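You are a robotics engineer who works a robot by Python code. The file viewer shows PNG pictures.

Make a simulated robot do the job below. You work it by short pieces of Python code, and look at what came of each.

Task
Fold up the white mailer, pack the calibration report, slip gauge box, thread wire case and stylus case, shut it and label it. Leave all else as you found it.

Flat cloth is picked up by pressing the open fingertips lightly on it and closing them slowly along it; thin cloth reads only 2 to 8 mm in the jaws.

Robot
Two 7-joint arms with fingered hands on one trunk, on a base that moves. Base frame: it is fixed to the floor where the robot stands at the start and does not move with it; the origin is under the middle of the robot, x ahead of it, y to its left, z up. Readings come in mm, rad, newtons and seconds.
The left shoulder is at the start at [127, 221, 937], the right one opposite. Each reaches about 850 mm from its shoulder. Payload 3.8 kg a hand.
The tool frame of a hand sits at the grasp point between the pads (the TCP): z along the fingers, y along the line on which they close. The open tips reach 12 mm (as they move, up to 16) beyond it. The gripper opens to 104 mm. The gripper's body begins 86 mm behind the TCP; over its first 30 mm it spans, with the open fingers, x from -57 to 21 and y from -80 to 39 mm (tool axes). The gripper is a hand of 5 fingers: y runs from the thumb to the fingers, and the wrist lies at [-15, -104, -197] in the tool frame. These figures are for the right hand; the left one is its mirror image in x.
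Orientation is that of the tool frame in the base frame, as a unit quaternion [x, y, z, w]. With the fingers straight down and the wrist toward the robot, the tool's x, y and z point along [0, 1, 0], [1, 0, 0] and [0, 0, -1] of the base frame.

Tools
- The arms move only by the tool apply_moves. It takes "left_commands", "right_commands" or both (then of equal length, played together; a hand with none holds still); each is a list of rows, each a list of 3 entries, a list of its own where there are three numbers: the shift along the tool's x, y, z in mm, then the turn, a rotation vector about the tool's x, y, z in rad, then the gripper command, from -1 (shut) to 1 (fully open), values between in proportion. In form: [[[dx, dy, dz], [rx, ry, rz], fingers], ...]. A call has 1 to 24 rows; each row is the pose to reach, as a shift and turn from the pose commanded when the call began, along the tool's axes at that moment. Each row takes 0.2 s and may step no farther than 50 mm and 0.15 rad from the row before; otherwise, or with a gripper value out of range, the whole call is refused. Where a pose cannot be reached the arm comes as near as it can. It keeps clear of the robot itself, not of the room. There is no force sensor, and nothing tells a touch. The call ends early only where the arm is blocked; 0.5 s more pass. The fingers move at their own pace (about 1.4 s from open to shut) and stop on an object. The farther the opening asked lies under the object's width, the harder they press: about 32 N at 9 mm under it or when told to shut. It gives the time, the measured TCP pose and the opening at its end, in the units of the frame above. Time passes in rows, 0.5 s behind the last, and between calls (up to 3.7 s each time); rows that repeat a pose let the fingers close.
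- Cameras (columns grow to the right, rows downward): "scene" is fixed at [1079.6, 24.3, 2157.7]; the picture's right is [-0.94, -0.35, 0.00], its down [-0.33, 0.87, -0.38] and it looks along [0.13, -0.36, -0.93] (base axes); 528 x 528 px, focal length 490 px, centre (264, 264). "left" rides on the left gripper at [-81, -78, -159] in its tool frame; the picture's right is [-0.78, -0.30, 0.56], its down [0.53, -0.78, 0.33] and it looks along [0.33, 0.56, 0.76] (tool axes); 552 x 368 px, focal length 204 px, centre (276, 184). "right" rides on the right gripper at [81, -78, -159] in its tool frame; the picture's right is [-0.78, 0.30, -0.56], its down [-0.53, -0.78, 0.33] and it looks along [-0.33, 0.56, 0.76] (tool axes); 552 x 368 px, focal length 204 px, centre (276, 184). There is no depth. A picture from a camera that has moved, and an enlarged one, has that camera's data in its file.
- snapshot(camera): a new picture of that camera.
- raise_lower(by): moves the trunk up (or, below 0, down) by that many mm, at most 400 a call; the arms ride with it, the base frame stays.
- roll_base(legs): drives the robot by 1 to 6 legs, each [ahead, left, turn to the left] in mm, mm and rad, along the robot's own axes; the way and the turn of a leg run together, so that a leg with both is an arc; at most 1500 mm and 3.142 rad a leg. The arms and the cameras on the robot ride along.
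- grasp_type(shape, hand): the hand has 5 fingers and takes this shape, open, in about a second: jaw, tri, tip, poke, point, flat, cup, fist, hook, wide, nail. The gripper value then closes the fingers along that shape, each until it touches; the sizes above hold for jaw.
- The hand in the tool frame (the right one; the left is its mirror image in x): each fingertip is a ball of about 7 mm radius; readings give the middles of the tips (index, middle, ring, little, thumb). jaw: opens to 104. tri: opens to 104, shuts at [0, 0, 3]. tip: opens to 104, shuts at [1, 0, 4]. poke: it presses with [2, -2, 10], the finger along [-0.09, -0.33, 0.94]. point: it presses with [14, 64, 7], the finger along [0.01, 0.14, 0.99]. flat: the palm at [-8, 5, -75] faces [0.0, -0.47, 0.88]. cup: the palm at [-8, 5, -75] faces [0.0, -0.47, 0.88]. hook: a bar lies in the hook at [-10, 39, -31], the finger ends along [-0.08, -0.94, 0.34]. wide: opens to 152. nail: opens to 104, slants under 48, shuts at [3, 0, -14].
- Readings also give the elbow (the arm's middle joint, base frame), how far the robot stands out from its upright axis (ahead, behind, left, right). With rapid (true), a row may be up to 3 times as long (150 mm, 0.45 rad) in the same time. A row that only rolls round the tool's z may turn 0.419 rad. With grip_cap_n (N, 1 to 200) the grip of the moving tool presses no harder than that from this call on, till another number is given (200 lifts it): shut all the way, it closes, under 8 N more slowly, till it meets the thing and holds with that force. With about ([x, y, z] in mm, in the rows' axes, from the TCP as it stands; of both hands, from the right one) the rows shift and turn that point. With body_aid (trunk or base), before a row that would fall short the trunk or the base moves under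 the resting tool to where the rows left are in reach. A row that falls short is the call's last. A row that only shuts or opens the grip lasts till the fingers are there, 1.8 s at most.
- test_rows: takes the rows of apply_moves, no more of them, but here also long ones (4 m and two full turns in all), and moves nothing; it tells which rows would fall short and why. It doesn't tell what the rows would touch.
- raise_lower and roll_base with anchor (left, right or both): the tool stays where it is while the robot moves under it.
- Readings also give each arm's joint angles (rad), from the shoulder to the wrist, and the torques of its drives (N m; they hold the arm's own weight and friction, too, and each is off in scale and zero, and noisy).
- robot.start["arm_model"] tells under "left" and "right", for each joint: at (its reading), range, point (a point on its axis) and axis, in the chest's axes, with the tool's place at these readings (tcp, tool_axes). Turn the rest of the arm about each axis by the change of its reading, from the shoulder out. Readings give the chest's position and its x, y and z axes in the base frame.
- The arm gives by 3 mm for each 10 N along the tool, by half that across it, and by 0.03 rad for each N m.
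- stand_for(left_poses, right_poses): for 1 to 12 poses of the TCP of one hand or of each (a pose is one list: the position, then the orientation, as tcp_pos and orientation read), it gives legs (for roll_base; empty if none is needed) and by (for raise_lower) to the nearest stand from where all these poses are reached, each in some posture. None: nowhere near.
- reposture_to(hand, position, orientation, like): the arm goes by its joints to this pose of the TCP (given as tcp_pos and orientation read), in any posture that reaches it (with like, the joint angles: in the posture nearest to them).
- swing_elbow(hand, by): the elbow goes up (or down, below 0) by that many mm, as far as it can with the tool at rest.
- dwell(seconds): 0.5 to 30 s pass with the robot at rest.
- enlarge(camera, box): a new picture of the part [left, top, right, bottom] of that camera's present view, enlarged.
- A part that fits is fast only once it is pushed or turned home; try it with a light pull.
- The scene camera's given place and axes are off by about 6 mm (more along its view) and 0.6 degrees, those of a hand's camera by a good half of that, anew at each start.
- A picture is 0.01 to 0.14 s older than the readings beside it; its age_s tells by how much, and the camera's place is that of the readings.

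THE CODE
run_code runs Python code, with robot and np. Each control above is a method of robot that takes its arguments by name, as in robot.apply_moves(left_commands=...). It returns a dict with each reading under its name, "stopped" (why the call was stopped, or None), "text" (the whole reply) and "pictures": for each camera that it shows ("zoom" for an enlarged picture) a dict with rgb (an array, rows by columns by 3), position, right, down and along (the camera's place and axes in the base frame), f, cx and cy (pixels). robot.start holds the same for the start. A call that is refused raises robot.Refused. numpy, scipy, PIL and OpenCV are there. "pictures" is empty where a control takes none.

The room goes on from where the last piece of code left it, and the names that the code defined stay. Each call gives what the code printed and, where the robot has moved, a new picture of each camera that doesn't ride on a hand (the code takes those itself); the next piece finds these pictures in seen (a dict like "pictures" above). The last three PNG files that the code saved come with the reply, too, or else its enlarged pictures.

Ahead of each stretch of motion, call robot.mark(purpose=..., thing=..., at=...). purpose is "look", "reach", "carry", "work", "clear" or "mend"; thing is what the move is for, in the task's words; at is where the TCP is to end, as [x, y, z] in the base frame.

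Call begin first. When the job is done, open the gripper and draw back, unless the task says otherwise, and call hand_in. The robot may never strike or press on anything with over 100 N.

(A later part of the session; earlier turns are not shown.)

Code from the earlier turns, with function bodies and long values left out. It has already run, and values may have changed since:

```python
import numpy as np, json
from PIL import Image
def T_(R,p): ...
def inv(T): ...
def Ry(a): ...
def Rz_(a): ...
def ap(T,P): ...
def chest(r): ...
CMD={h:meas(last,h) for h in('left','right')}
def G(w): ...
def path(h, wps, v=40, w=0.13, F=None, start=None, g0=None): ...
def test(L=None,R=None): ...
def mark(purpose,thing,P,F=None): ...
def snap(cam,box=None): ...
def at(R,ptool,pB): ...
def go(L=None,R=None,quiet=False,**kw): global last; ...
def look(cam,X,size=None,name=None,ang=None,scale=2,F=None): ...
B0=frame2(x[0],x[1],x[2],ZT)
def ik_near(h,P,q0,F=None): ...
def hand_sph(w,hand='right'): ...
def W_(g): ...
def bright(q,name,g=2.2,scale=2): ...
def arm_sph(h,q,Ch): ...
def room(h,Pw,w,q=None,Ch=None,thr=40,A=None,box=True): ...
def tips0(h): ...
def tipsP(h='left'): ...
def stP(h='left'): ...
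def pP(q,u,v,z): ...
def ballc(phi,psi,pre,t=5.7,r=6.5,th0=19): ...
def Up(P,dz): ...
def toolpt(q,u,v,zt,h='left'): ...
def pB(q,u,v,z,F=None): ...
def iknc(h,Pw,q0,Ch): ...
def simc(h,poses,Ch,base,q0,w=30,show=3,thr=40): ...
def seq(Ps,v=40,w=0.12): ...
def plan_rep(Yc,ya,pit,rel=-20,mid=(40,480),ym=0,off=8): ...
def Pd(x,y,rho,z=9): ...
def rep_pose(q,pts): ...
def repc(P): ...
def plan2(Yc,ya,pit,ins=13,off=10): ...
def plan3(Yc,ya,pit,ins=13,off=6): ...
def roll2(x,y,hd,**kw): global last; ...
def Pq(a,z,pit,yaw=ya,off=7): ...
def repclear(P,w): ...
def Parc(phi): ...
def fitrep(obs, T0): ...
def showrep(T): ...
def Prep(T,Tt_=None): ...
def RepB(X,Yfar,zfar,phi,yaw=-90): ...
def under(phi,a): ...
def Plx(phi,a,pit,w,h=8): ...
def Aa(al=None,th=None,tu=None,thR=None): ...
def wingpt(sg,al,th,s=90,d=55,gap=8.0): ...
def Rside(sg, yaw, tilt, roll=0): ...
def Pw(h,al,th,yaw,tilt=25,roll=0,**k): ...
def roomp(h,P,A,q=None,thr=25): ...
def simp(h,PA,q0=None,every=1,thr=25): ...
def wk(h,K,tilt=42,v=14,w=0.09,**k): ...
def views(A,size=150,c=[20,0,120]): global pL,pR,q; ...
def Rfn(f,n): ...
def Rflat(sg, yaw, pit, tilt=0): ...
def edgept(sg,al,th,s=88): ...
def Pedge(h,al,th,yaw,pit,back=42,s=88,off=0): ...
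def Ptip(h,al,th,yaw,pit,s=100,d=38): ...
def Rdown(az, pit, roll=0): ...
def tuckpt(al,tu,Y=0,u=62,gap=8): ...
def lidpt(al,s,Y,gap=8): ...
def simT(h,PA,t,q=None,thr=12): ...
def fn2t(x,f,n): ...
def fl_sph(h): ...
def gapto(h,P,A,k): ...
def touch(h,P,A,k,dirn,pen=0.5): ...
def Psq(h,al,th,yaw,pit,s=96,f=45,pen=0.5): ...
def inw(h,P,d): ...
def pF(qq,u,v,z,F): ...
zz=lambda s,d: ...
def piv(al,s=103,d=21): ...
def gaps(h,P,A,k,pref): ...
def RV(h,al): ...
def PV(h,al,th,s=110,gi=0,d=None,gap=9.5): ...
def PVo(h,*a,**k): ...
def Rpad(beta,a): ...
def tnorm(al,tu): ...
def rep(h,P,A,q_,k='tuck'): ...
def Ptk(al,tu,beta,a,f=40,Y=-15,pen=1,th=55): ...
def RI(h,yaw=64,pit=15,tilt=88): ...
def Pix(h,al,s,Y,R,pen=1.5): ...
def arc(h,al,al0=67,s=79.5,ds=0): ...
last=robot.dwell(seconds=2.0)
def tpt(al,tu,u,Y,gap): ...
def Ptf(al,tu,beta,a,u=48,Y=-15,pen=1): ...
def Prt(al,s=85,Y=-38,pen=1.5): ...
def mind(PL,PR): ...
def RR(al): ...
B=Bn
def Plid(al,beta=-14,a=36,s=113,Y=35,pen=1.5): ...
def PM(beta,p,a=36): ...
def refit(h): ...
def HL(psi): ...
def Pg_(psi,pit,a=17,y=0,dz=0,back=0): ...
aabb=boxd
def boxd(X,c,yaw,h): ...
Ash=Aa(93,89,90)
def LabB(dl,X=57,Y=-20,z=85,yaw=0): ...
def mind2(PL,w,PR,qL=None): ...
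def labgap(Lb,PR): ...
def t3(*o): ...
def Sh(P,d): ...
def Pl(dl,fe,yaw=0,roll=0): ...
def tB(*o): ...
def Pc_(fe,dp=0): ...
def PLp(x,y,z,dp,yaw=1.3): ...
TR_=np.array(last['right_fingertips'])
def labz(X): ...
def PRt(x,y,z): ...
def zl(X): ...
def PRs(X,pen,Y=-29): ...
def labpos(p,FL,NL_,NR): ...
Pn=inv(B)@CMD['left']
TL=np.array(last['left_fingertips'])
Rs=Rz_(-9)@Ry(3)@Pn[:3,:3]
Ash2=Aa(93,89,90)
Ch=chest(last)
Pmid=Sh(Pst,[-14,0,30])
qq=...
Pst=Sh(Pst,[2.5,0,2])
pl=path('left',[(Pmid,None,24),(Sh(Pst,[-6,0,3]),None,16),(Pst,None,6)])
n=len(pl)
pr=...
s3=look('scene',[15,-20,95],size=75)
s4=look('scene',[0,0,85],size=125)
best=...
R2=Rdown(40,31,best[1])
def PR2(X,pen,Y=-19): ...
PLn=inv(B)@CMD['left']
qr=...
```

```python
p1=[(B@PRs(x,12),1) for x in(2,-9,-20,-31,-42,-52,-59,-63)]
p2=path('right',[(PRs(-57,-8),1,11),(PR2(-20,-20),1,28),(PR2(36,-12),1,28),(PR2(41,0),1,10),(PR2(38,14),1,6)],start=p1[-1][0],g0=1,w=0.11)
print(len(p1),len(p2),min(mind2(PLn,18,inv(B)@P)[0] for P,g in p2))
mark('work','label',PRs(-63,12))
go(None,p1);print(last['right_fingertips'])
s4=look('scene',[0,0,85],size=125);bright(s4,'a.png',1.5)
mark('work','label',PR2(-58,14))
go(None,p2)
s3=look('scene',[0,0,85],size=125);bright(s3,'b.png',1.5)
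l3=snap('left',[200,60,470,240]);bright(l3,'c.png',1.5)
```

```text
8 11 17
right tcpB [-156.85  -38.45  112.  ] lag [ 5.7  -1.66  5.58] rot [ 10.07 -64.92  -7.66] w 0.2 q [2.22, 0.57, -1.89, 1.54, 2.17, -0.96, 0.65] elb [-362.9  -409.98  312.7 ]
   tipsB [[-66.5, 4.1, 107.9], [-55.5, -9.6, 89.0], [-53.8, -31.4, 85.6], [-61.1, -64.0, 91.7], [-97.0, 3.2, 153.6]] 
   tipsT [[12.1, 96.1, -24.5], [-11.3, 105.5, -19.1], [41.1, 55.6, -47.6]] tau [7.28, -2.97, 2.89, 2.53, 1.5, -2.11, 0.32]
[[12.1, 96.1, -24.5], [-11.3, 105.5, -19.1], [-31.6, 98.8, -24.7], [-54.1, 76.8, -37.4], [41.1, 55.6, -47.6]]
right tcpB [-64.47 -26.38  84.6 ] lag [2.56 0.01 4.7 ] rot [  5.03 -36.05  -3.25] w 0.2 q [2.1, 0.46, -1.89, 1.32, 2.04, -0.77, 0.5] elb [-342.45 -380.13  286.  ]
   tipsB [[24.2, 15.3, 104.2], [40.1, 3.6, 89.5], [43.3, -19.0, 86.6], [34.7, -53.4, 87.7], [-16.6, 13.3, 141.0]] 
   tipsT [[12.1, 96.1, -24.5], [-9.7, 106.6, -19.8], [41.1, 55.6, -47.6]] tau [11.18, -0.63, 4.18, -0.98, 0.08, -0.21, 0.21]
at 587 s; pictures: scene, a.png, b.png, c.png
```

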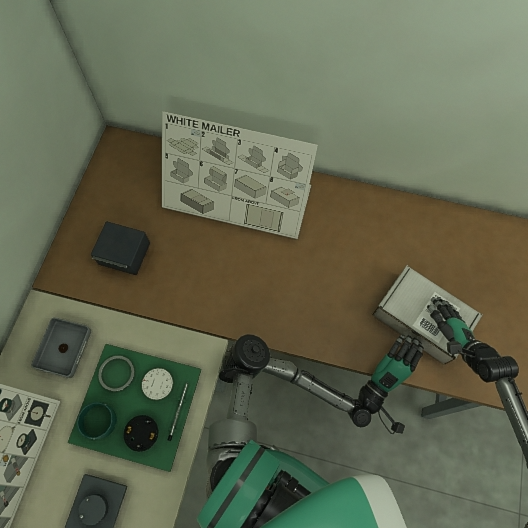

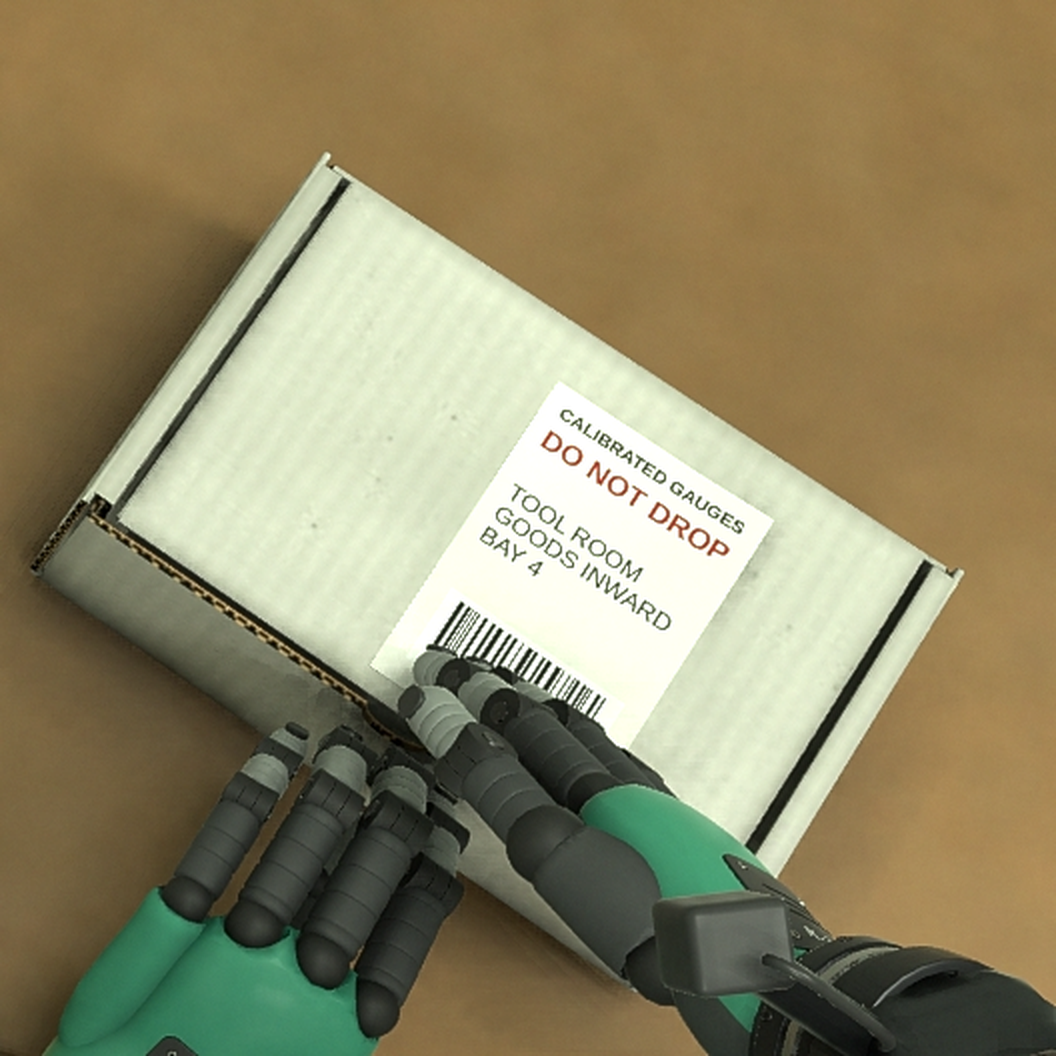

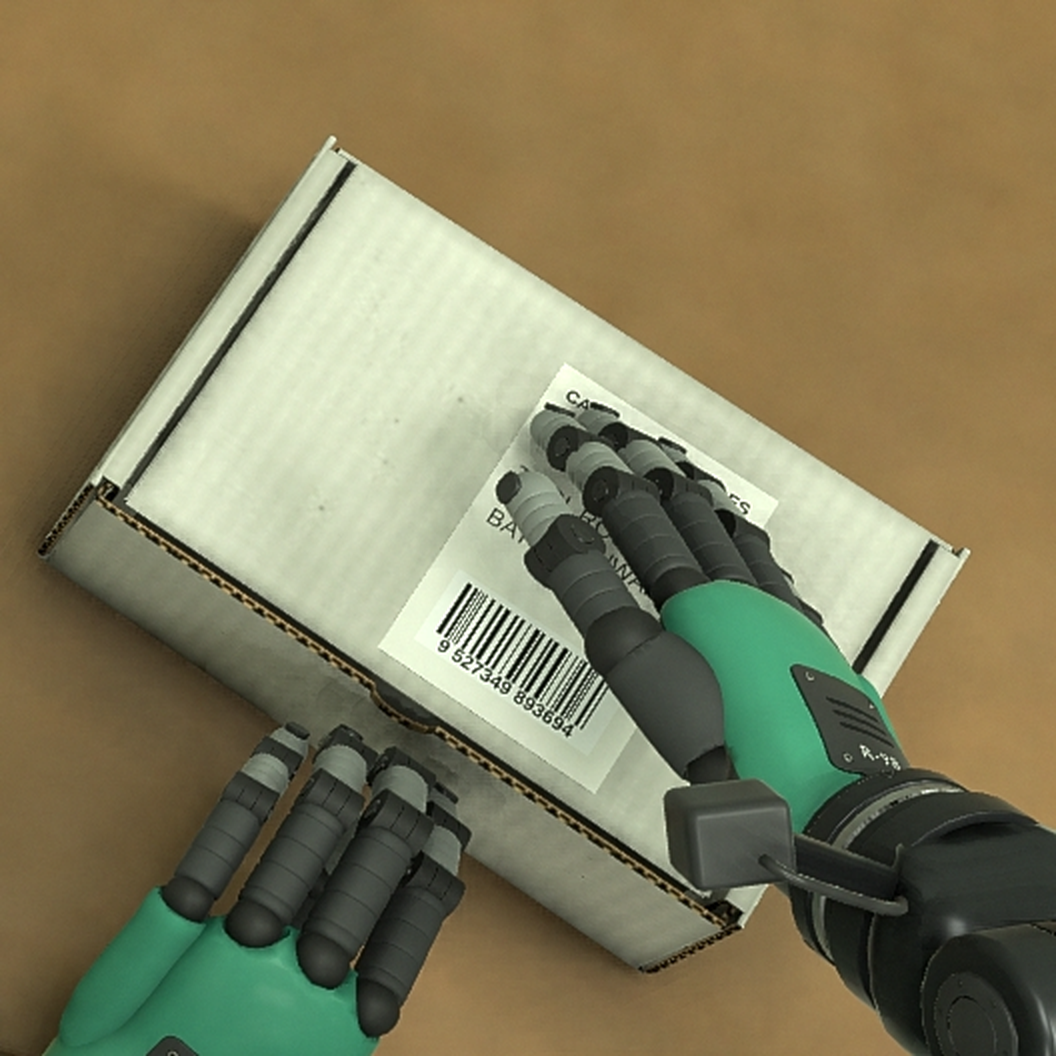

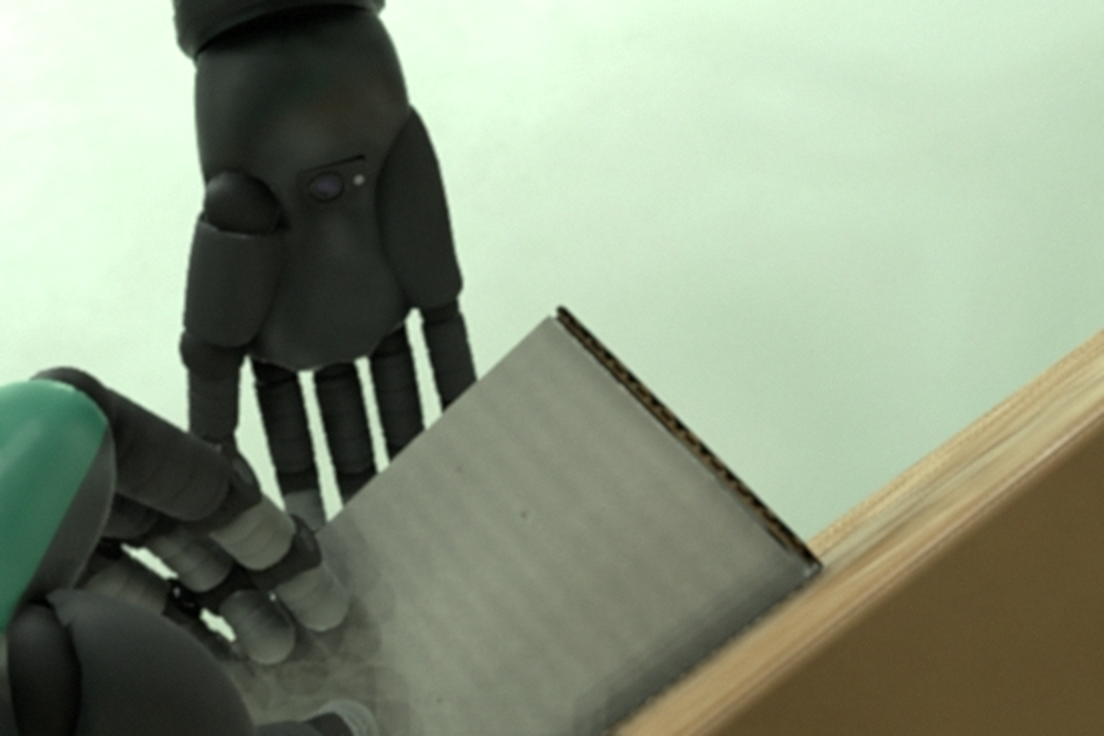

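```python
p1=[(B@PR2(x,17),1) for x in(32,22,11,0,-11,-22,-33,-43,-50)]
mark('work','label',PR2(-50,17))
go(None,p1)
s3=look('scene',[0,0,85],size=125);bright(s3,'b.png',1.5)
```

```text
right tcpB [-148.8   -25.84   81.6 ] lag [6.23 0.55 8.53] rot [  9.38 -65.06  -3.55] w 0.2 q [2.31, 0.61, -2.05, 1.77, 1.88, -0.61, 0.82] elb [-373.2  -421.69  322.5 ]
   tipsB [[-60.7, 15.7, 104.0], [-45.8, 1.7, 88.3], [-41.6, -19.0, 85.1], [-54.3, -52.4, 85.4], [-102.6, 13.6, 139.5]] 
   tipsT [[12.1, 96.1, -24.5], [-11.7, 104.4, -19.2], [41.1, 55.6, -47.6]] tau [5.32, -3.3, 1.54, 2.66, 1.54, -2.05, 0.44]
at 589 s; pictures: scene, b.png
```

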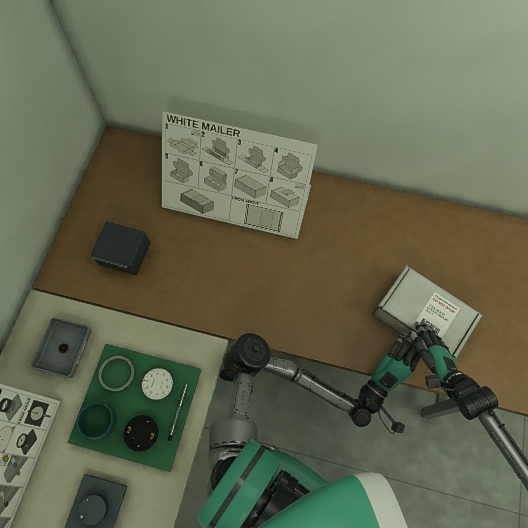

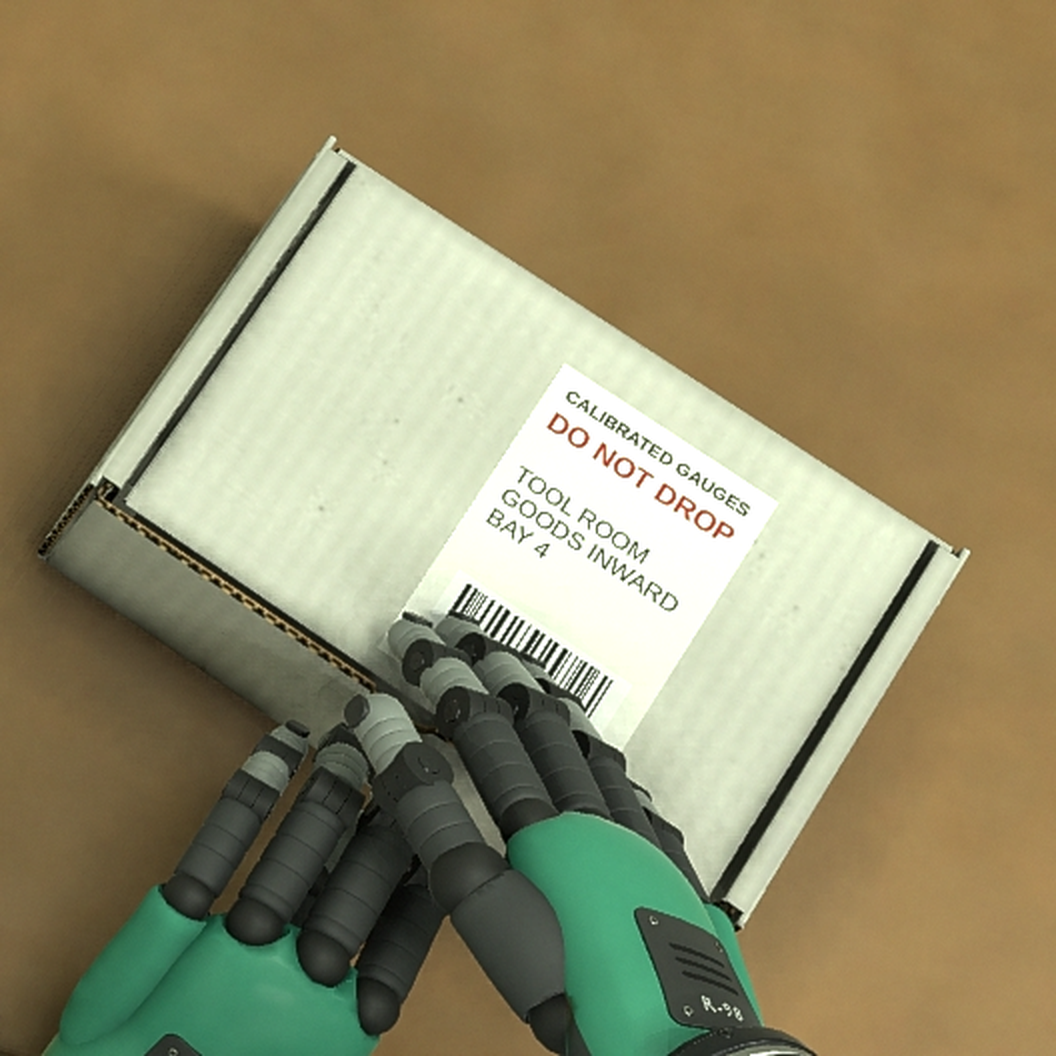

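```python
PRn=inv(B)@CMD['right'];PLn=inv(B)@CMD['left']
PRe=Sh(PRn,[-50,-170,125])
pr=path('right',[(Sh(PRn,[3,0,20]),1,8),(Sh(PRn,[0,-14,52]),1,20),(PRe,1,36)])
PLe=T_(Rz_(-22)@Ry(8)@PLn[:3,:3],[-185,150,190])
pl=path('left',[(Sh(PLn,[-16,6,4]),G(18),8),(Sh(PLn,[-40,50,34]),G(24),26),(Sh(PLn,[-62,105,90]),G(55),36),(PLe,1,36)])
Ch=chest(last);ql=last['left_joint angles'];qr=last['right_joint angles'];print(len(pl),len(pr))
for k in range(max(len(pl),len(pr))):
    P,g=pl[min(k,len(pl)-1)];Q=pr[min(k,len(pr)-1)][0]
    ql,e=ik_near('left',P,ql,F=np.eye(4));qr,e2=ik_near('right',Q,qr,F=np.eye(4))
    S_,N_=hand_sph(W_(g),'left');X=np.r_[np.c_[ap(P,S_[:,:3]),S_[:,3]],arm_sph('left',ql,Ch)];X0=ap(inv(B0),X[:,:3]);db=aabb([-172,-315,-40],[400,1090,0])(X0)-X[:,3]
    print(ql.round(2).tolist(),round(e,3),qr.round(2).tolist(),round(e2,3),mind2(inv(B)@P,W_(g),inv(B)@Q)[0],round(db.min()),room('left',P,W_(g),ql,Ch,40,None,False))
test(pl,pr)
```

```text
10 10
[1.48, 0.62, -1.84, 1.97, 2.31, 1.5, -1.39] 0.0 [2.29, 0.6, -2.02, 1.74, 1.95, -0.67, 0.78] 0.0 26 23 []
[1.48, 0.63, -1.84, 2.0, 2.31, 1.51, -1.4] 0.0 [2.3, 0.6, -2.01, 1.73, 1.97, -0.69, 0.77] 0.0 36 25 []
[1.5, 0.7, -1.85, 2.08, 2.31, 1.51, -1.41] 0.0 [2.31, 0.61, -2.0, 1.72, 1.98, -0.71, 0.76] 0.0 42 36 []
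[1.53, 0.79, -1.85, 2.16, 2.31, 1.5, -1.41] 0.0 [2.33, 0.63, -1.98, 1.73, 2.01, -0.75, 0.74] 0.0 53 48 []
[1.56, 0.89, -1.85, 2.25, 2.32, 1.47, -1.42] 0.0 [2.36, 0.68, -1.97, 1.75, 2.03, -0.79, 0.72] 0.0 65 63 []
[1.61, 1.01, -1.84, 2.35, 2.35, 1.42, -1.43] 0.0 [2.4, 0.78, -1.96, 1.8, 2.05, -0.84, 0.68] 0.0 96 83 []
[1.66, 1.16, -1.83, 2.43, 2.38, 1.32, -1.41] 0.0 [2.43, 0.87, -1.95, 1.84, 2.07, -0.89, 0.64] 0.0 140 99 []
[1.73, 1.37, -1.82, 2.49, 2.4, 1.03, -1.33] 0.0 [2.47, 0.96, -1.95, 1.87, 2.09, -0.96, 0.6] 0.0 182 108 []
[1.8, 1.56, -1.78, 2.5, 2.4, 0.72, -1.22] 0.0 [2.5, 1.05, -1.94, 1.89, 2.12, -1.03, 0.55] 0.0 224 117 []
[1.86, 1.7, -1.73, 2.47, 2.32, 0.42, -1.03] 0.0 [2.53, 1.13, -1.92, 1.9, 2.14, -1.1, 0.51] 0.0 266 126 []
10 rows: every row is in reach
left fingertips at the last pose, as now bent (base frame): [[974.0, -341.0, 1052.0], [987.0, -352.0, 1054.0], [1003.0, -359.0, 1059.0], [1019.0, -360.0, 1068.0], [992.0, -336.0, 1023.0]]
right fingertips at the last pose, as now bent (base frame): [[675.0, -317.0, 1062.0], [659.0, -327.0, 1046.0], [636.0, -324.0, 1043.0], [608.0, -304.0, 1044.0], [685.0, -279.0, 1100.0]]
at 589 s; pictures: scene
```

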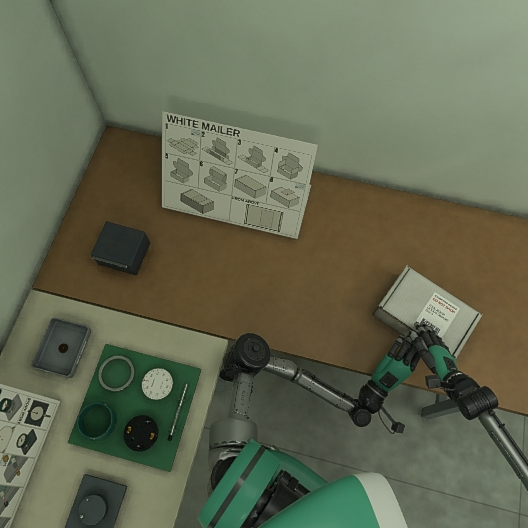

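```python
PLe=T_(Rz_(-25)@Ry(10)@PLn[:3,:3],[-160,160,235])
pl=path('left',[(Sh(PLn,[-16,6,4]),G(18),8),(Sh(PLn,[-36,45,38]),G(24),26),(Sh(PLn,[-48,100,105]),G(55),38),(PLe,1,38)])
mark('clear','mailer',PLe)
go(pl,pr)
s3=look('scene',[0,0,85],size=125);bright(s3,'a.png',1.3)
l3=snap('left');bright(l3,'b.png',1.3)
r3=snap('right');bright(r3,'c.png',1.3)
```

```text
left tcpB [-162.15  159.83  235.7 ] lag [-2.15 -0.17  0.7 ] rot [-3.78 -1.18 -1.86] w 103.1 q [1.88, 1.65, -1.57, 2.35, 2.64, 0.22, -1.2] elb [-632.79  445.38  214.3 ]
   tipsB [[-142.5, 136.5, 280.1], [-133.2, 149.8, 286.6], [-128.9, 165.6, 293.0], [-138.9, 186.2, 301.2], [-181.4, 178.5, 181.7]] 
   tipsT [[-5.7, 53.4, 4.0], [11.1, 58.2, 4.5], [0.3, -60.2, 2.2]] tau [6.09, -0.42, 7.87, -1.92, -0.07, 0.3, 0.03]
right tcpB [-206.15 -194.72  194.7 ] lag [-1.12  1.67 -3.37] rot [ 0.01 -5.24 -2.48] w 0.2 q [2.52, 1.14, -1.92, 1.92, 2.12, -1.09, 0.52] elb [-478.82 -536.47  303.5 ]
   tipsB [[-117.0, -152.9, 211.4], [-101.7, -166.5, 195.7], [-100.4, -189.6, 191.0], [-109.2, -221.1, 193.7], [-156.6, -154.7, 249.4]] 
   tipsT [[12.1, 96.1, -24.5], [-11.4, 105.7, -20.0], [41.1, 55.6, -47.6]] tau [9.82, -4.82, 8.53, -2.29, 0.13, 0.89, -0.06]
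at 593 s; pictures: scene, a.png, b.png, c.png
```

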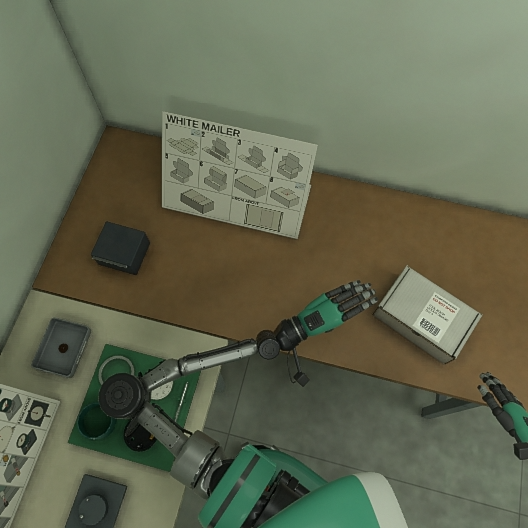

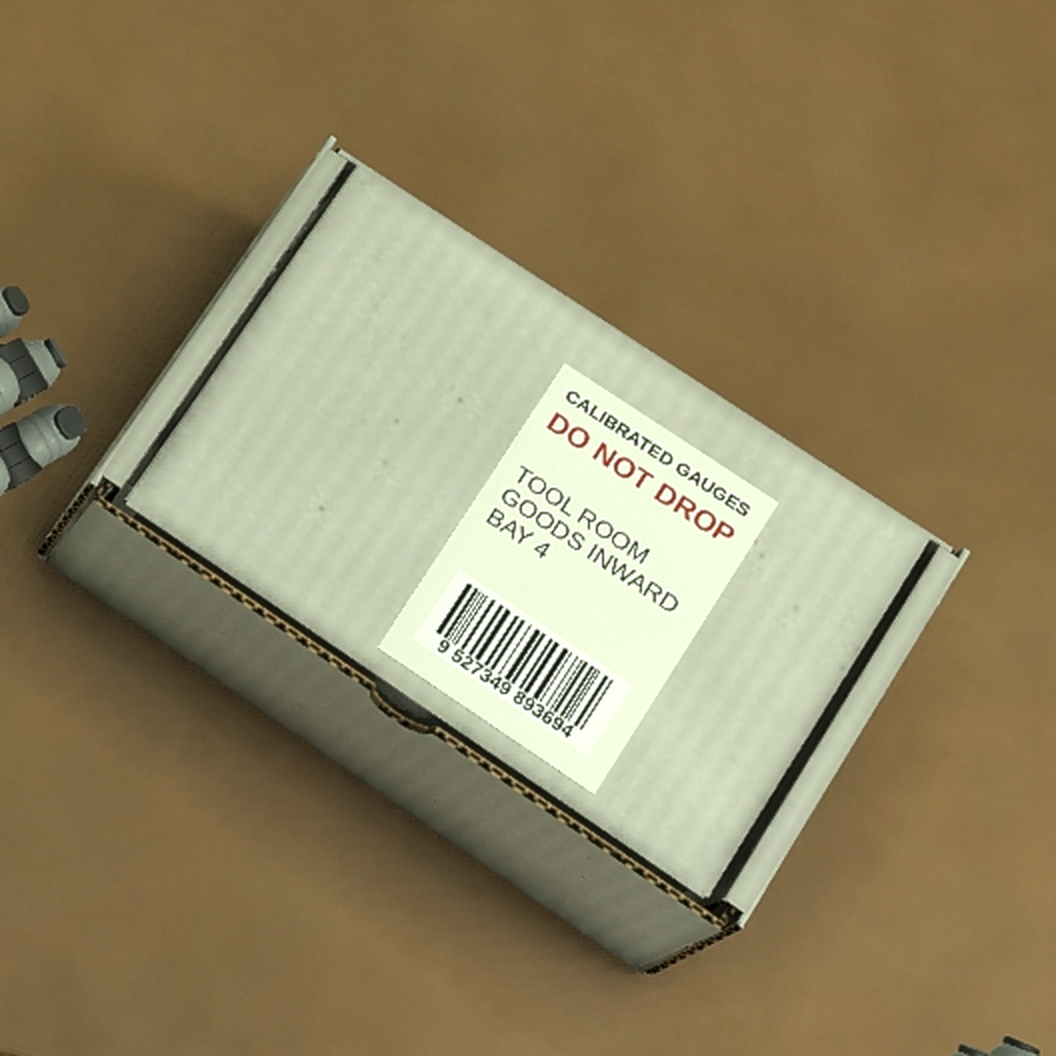

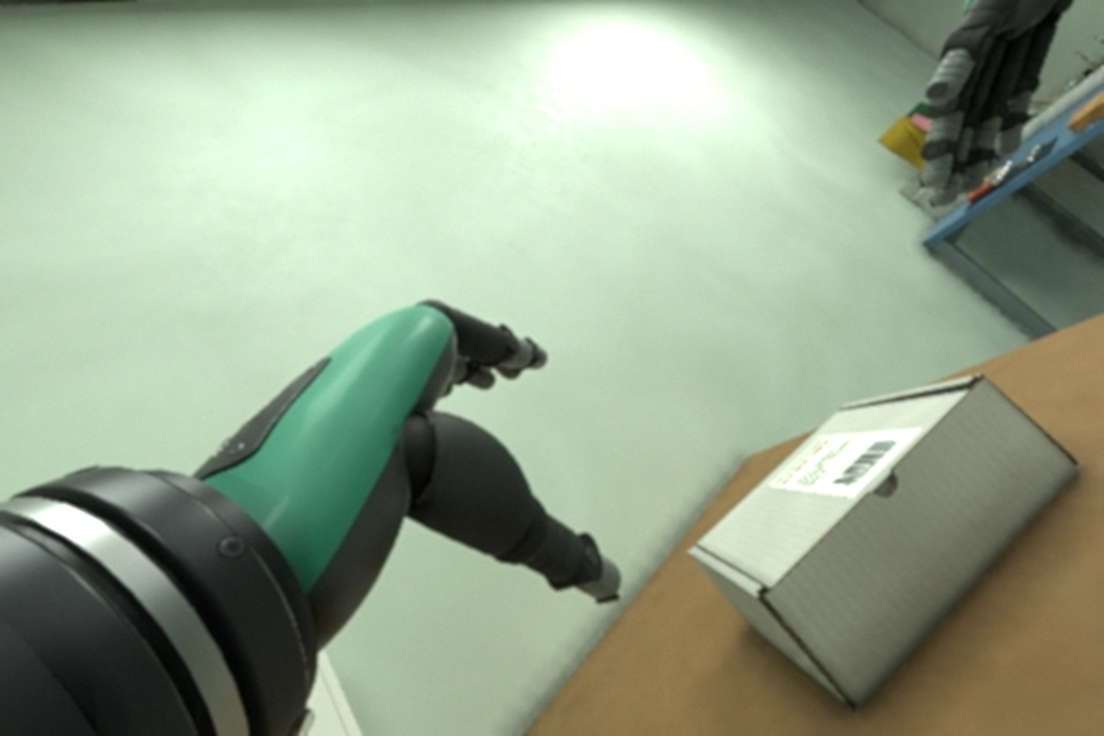

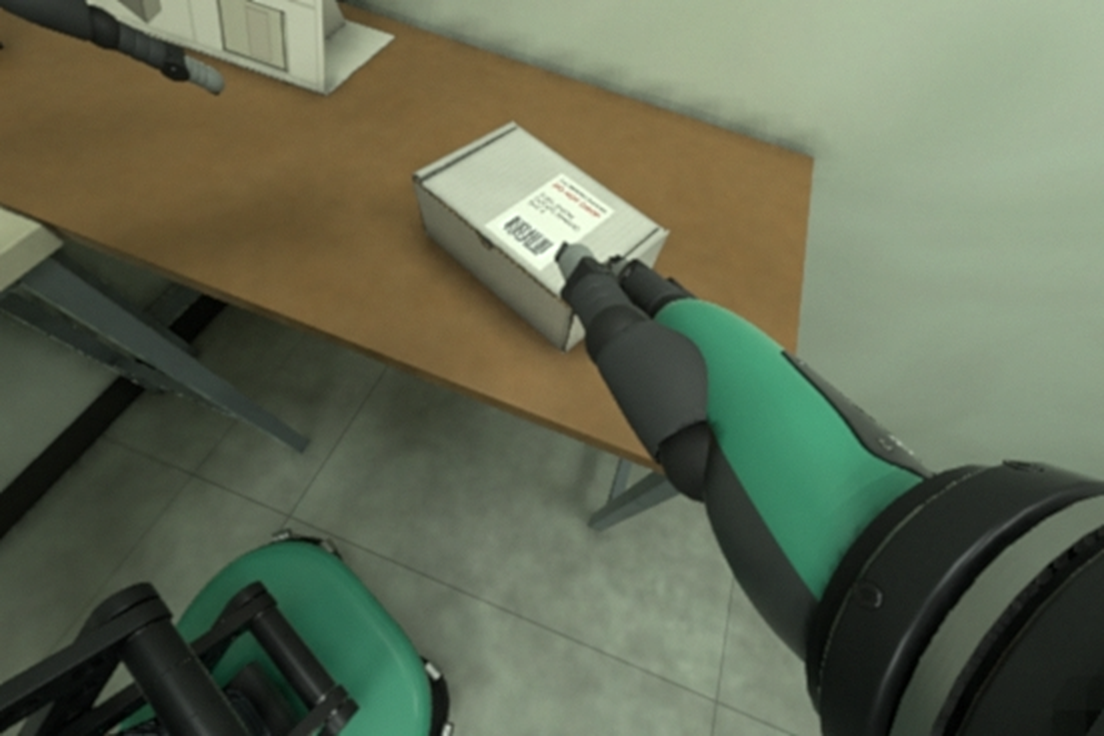

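```python
z=snap('left',[335,175,515,295]);bright(z,'a.png',1.2)
c=[pF(s3,u,v,z_,B) for u,v,z_ in[(565,363,82),(778,502,82),(596,794,77.5),(378,647,77.5)]];lid=[pF(s3,u,v,z_,B) for u,v,z_ in[(356,162,83.5),(928,540,83.5),(706,898,77),(127,503,77)]]
print(np.array(c).tolist(),np.array(lid).tolist(),'label centre - lid centre',(np.mean(c,0)-np.mean(lid,0)).round(1))
a=np.asarray(robot.start['pictures']['scene']['rgb']);b_=np.asarray(robot.snapshot(camera='scene')['pictures']['scene']['rgb'])
Image.fromarray(np.hstack([a,b_]).astype(np.uint8)).resize((1900,950),Image.LANCZOS).save('b.png')
```

```text
[[57.0, 18.9, 82.0], [57.5, -56.8, 82.0], [-56.1, -58.4, 77.5], [-56.8, 17.9, 77.5]] [[75.0, 106.6, 83.5], [74.2, -99.5, 83.5], [-63.6, -100.7, 77.0], [-64.4, 104.1, 77.0]] label centre - lid centre [ -4.9 -22.2  -0.5]
at 593 s; pictures: a.png, b.png
```

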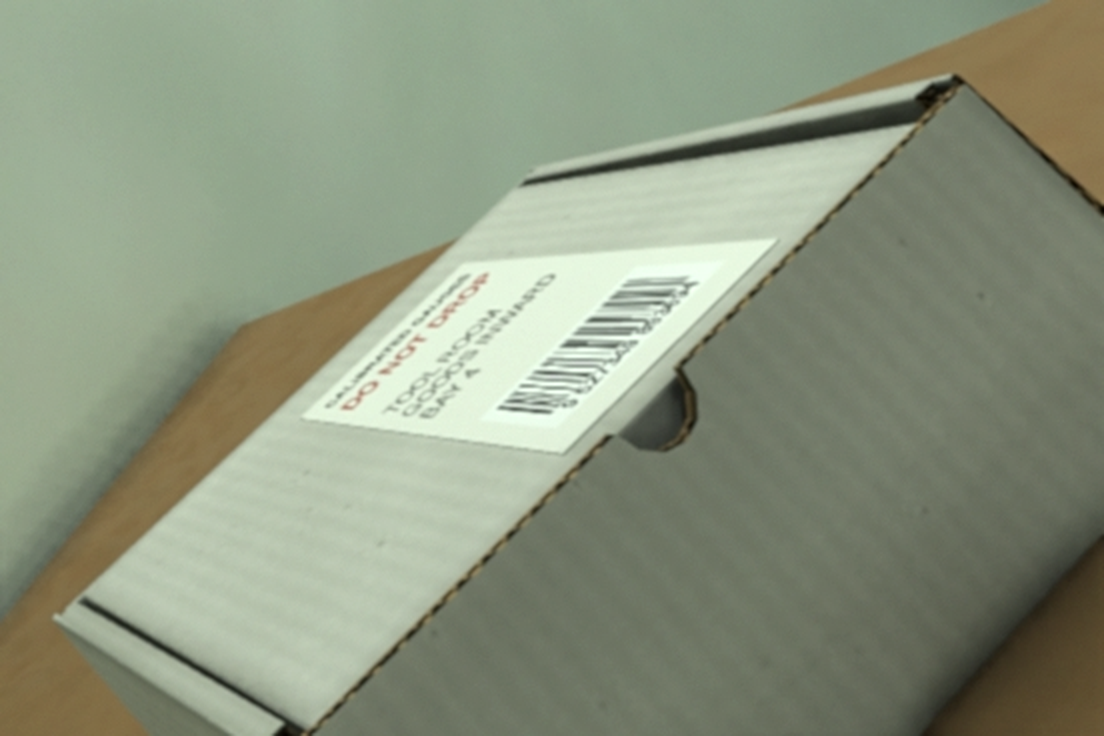

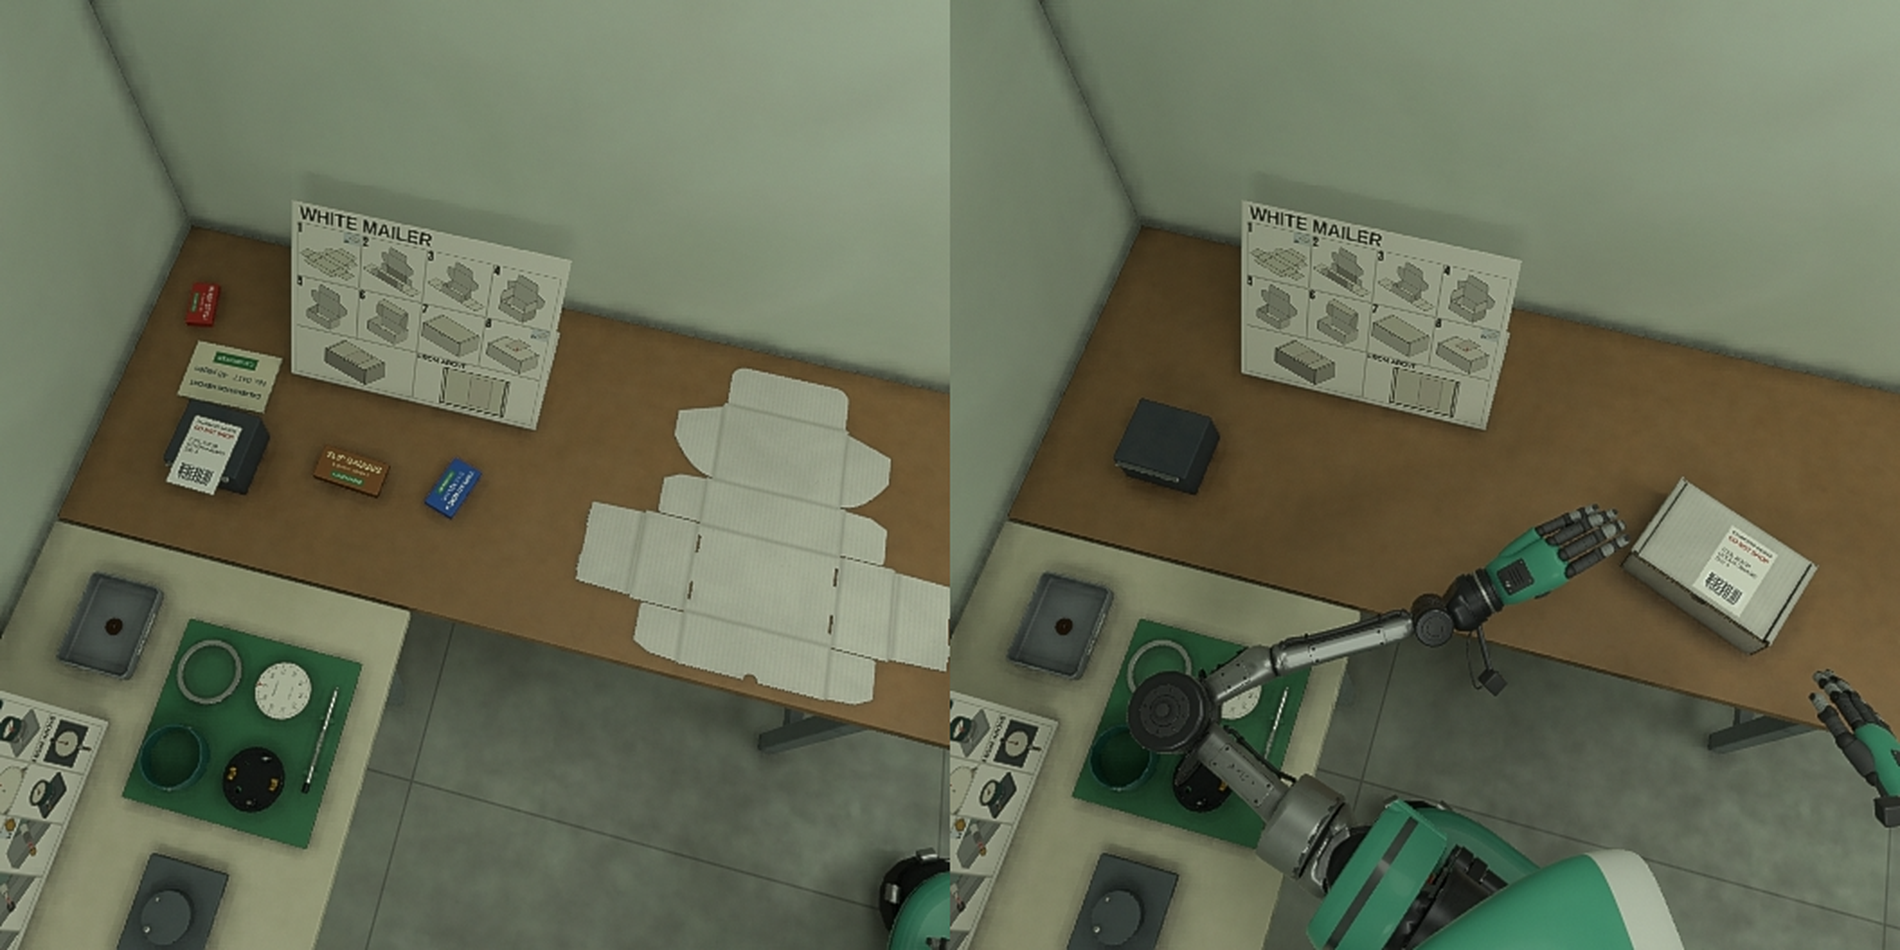

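Request:
hand_in()

```text
Handed in.
```

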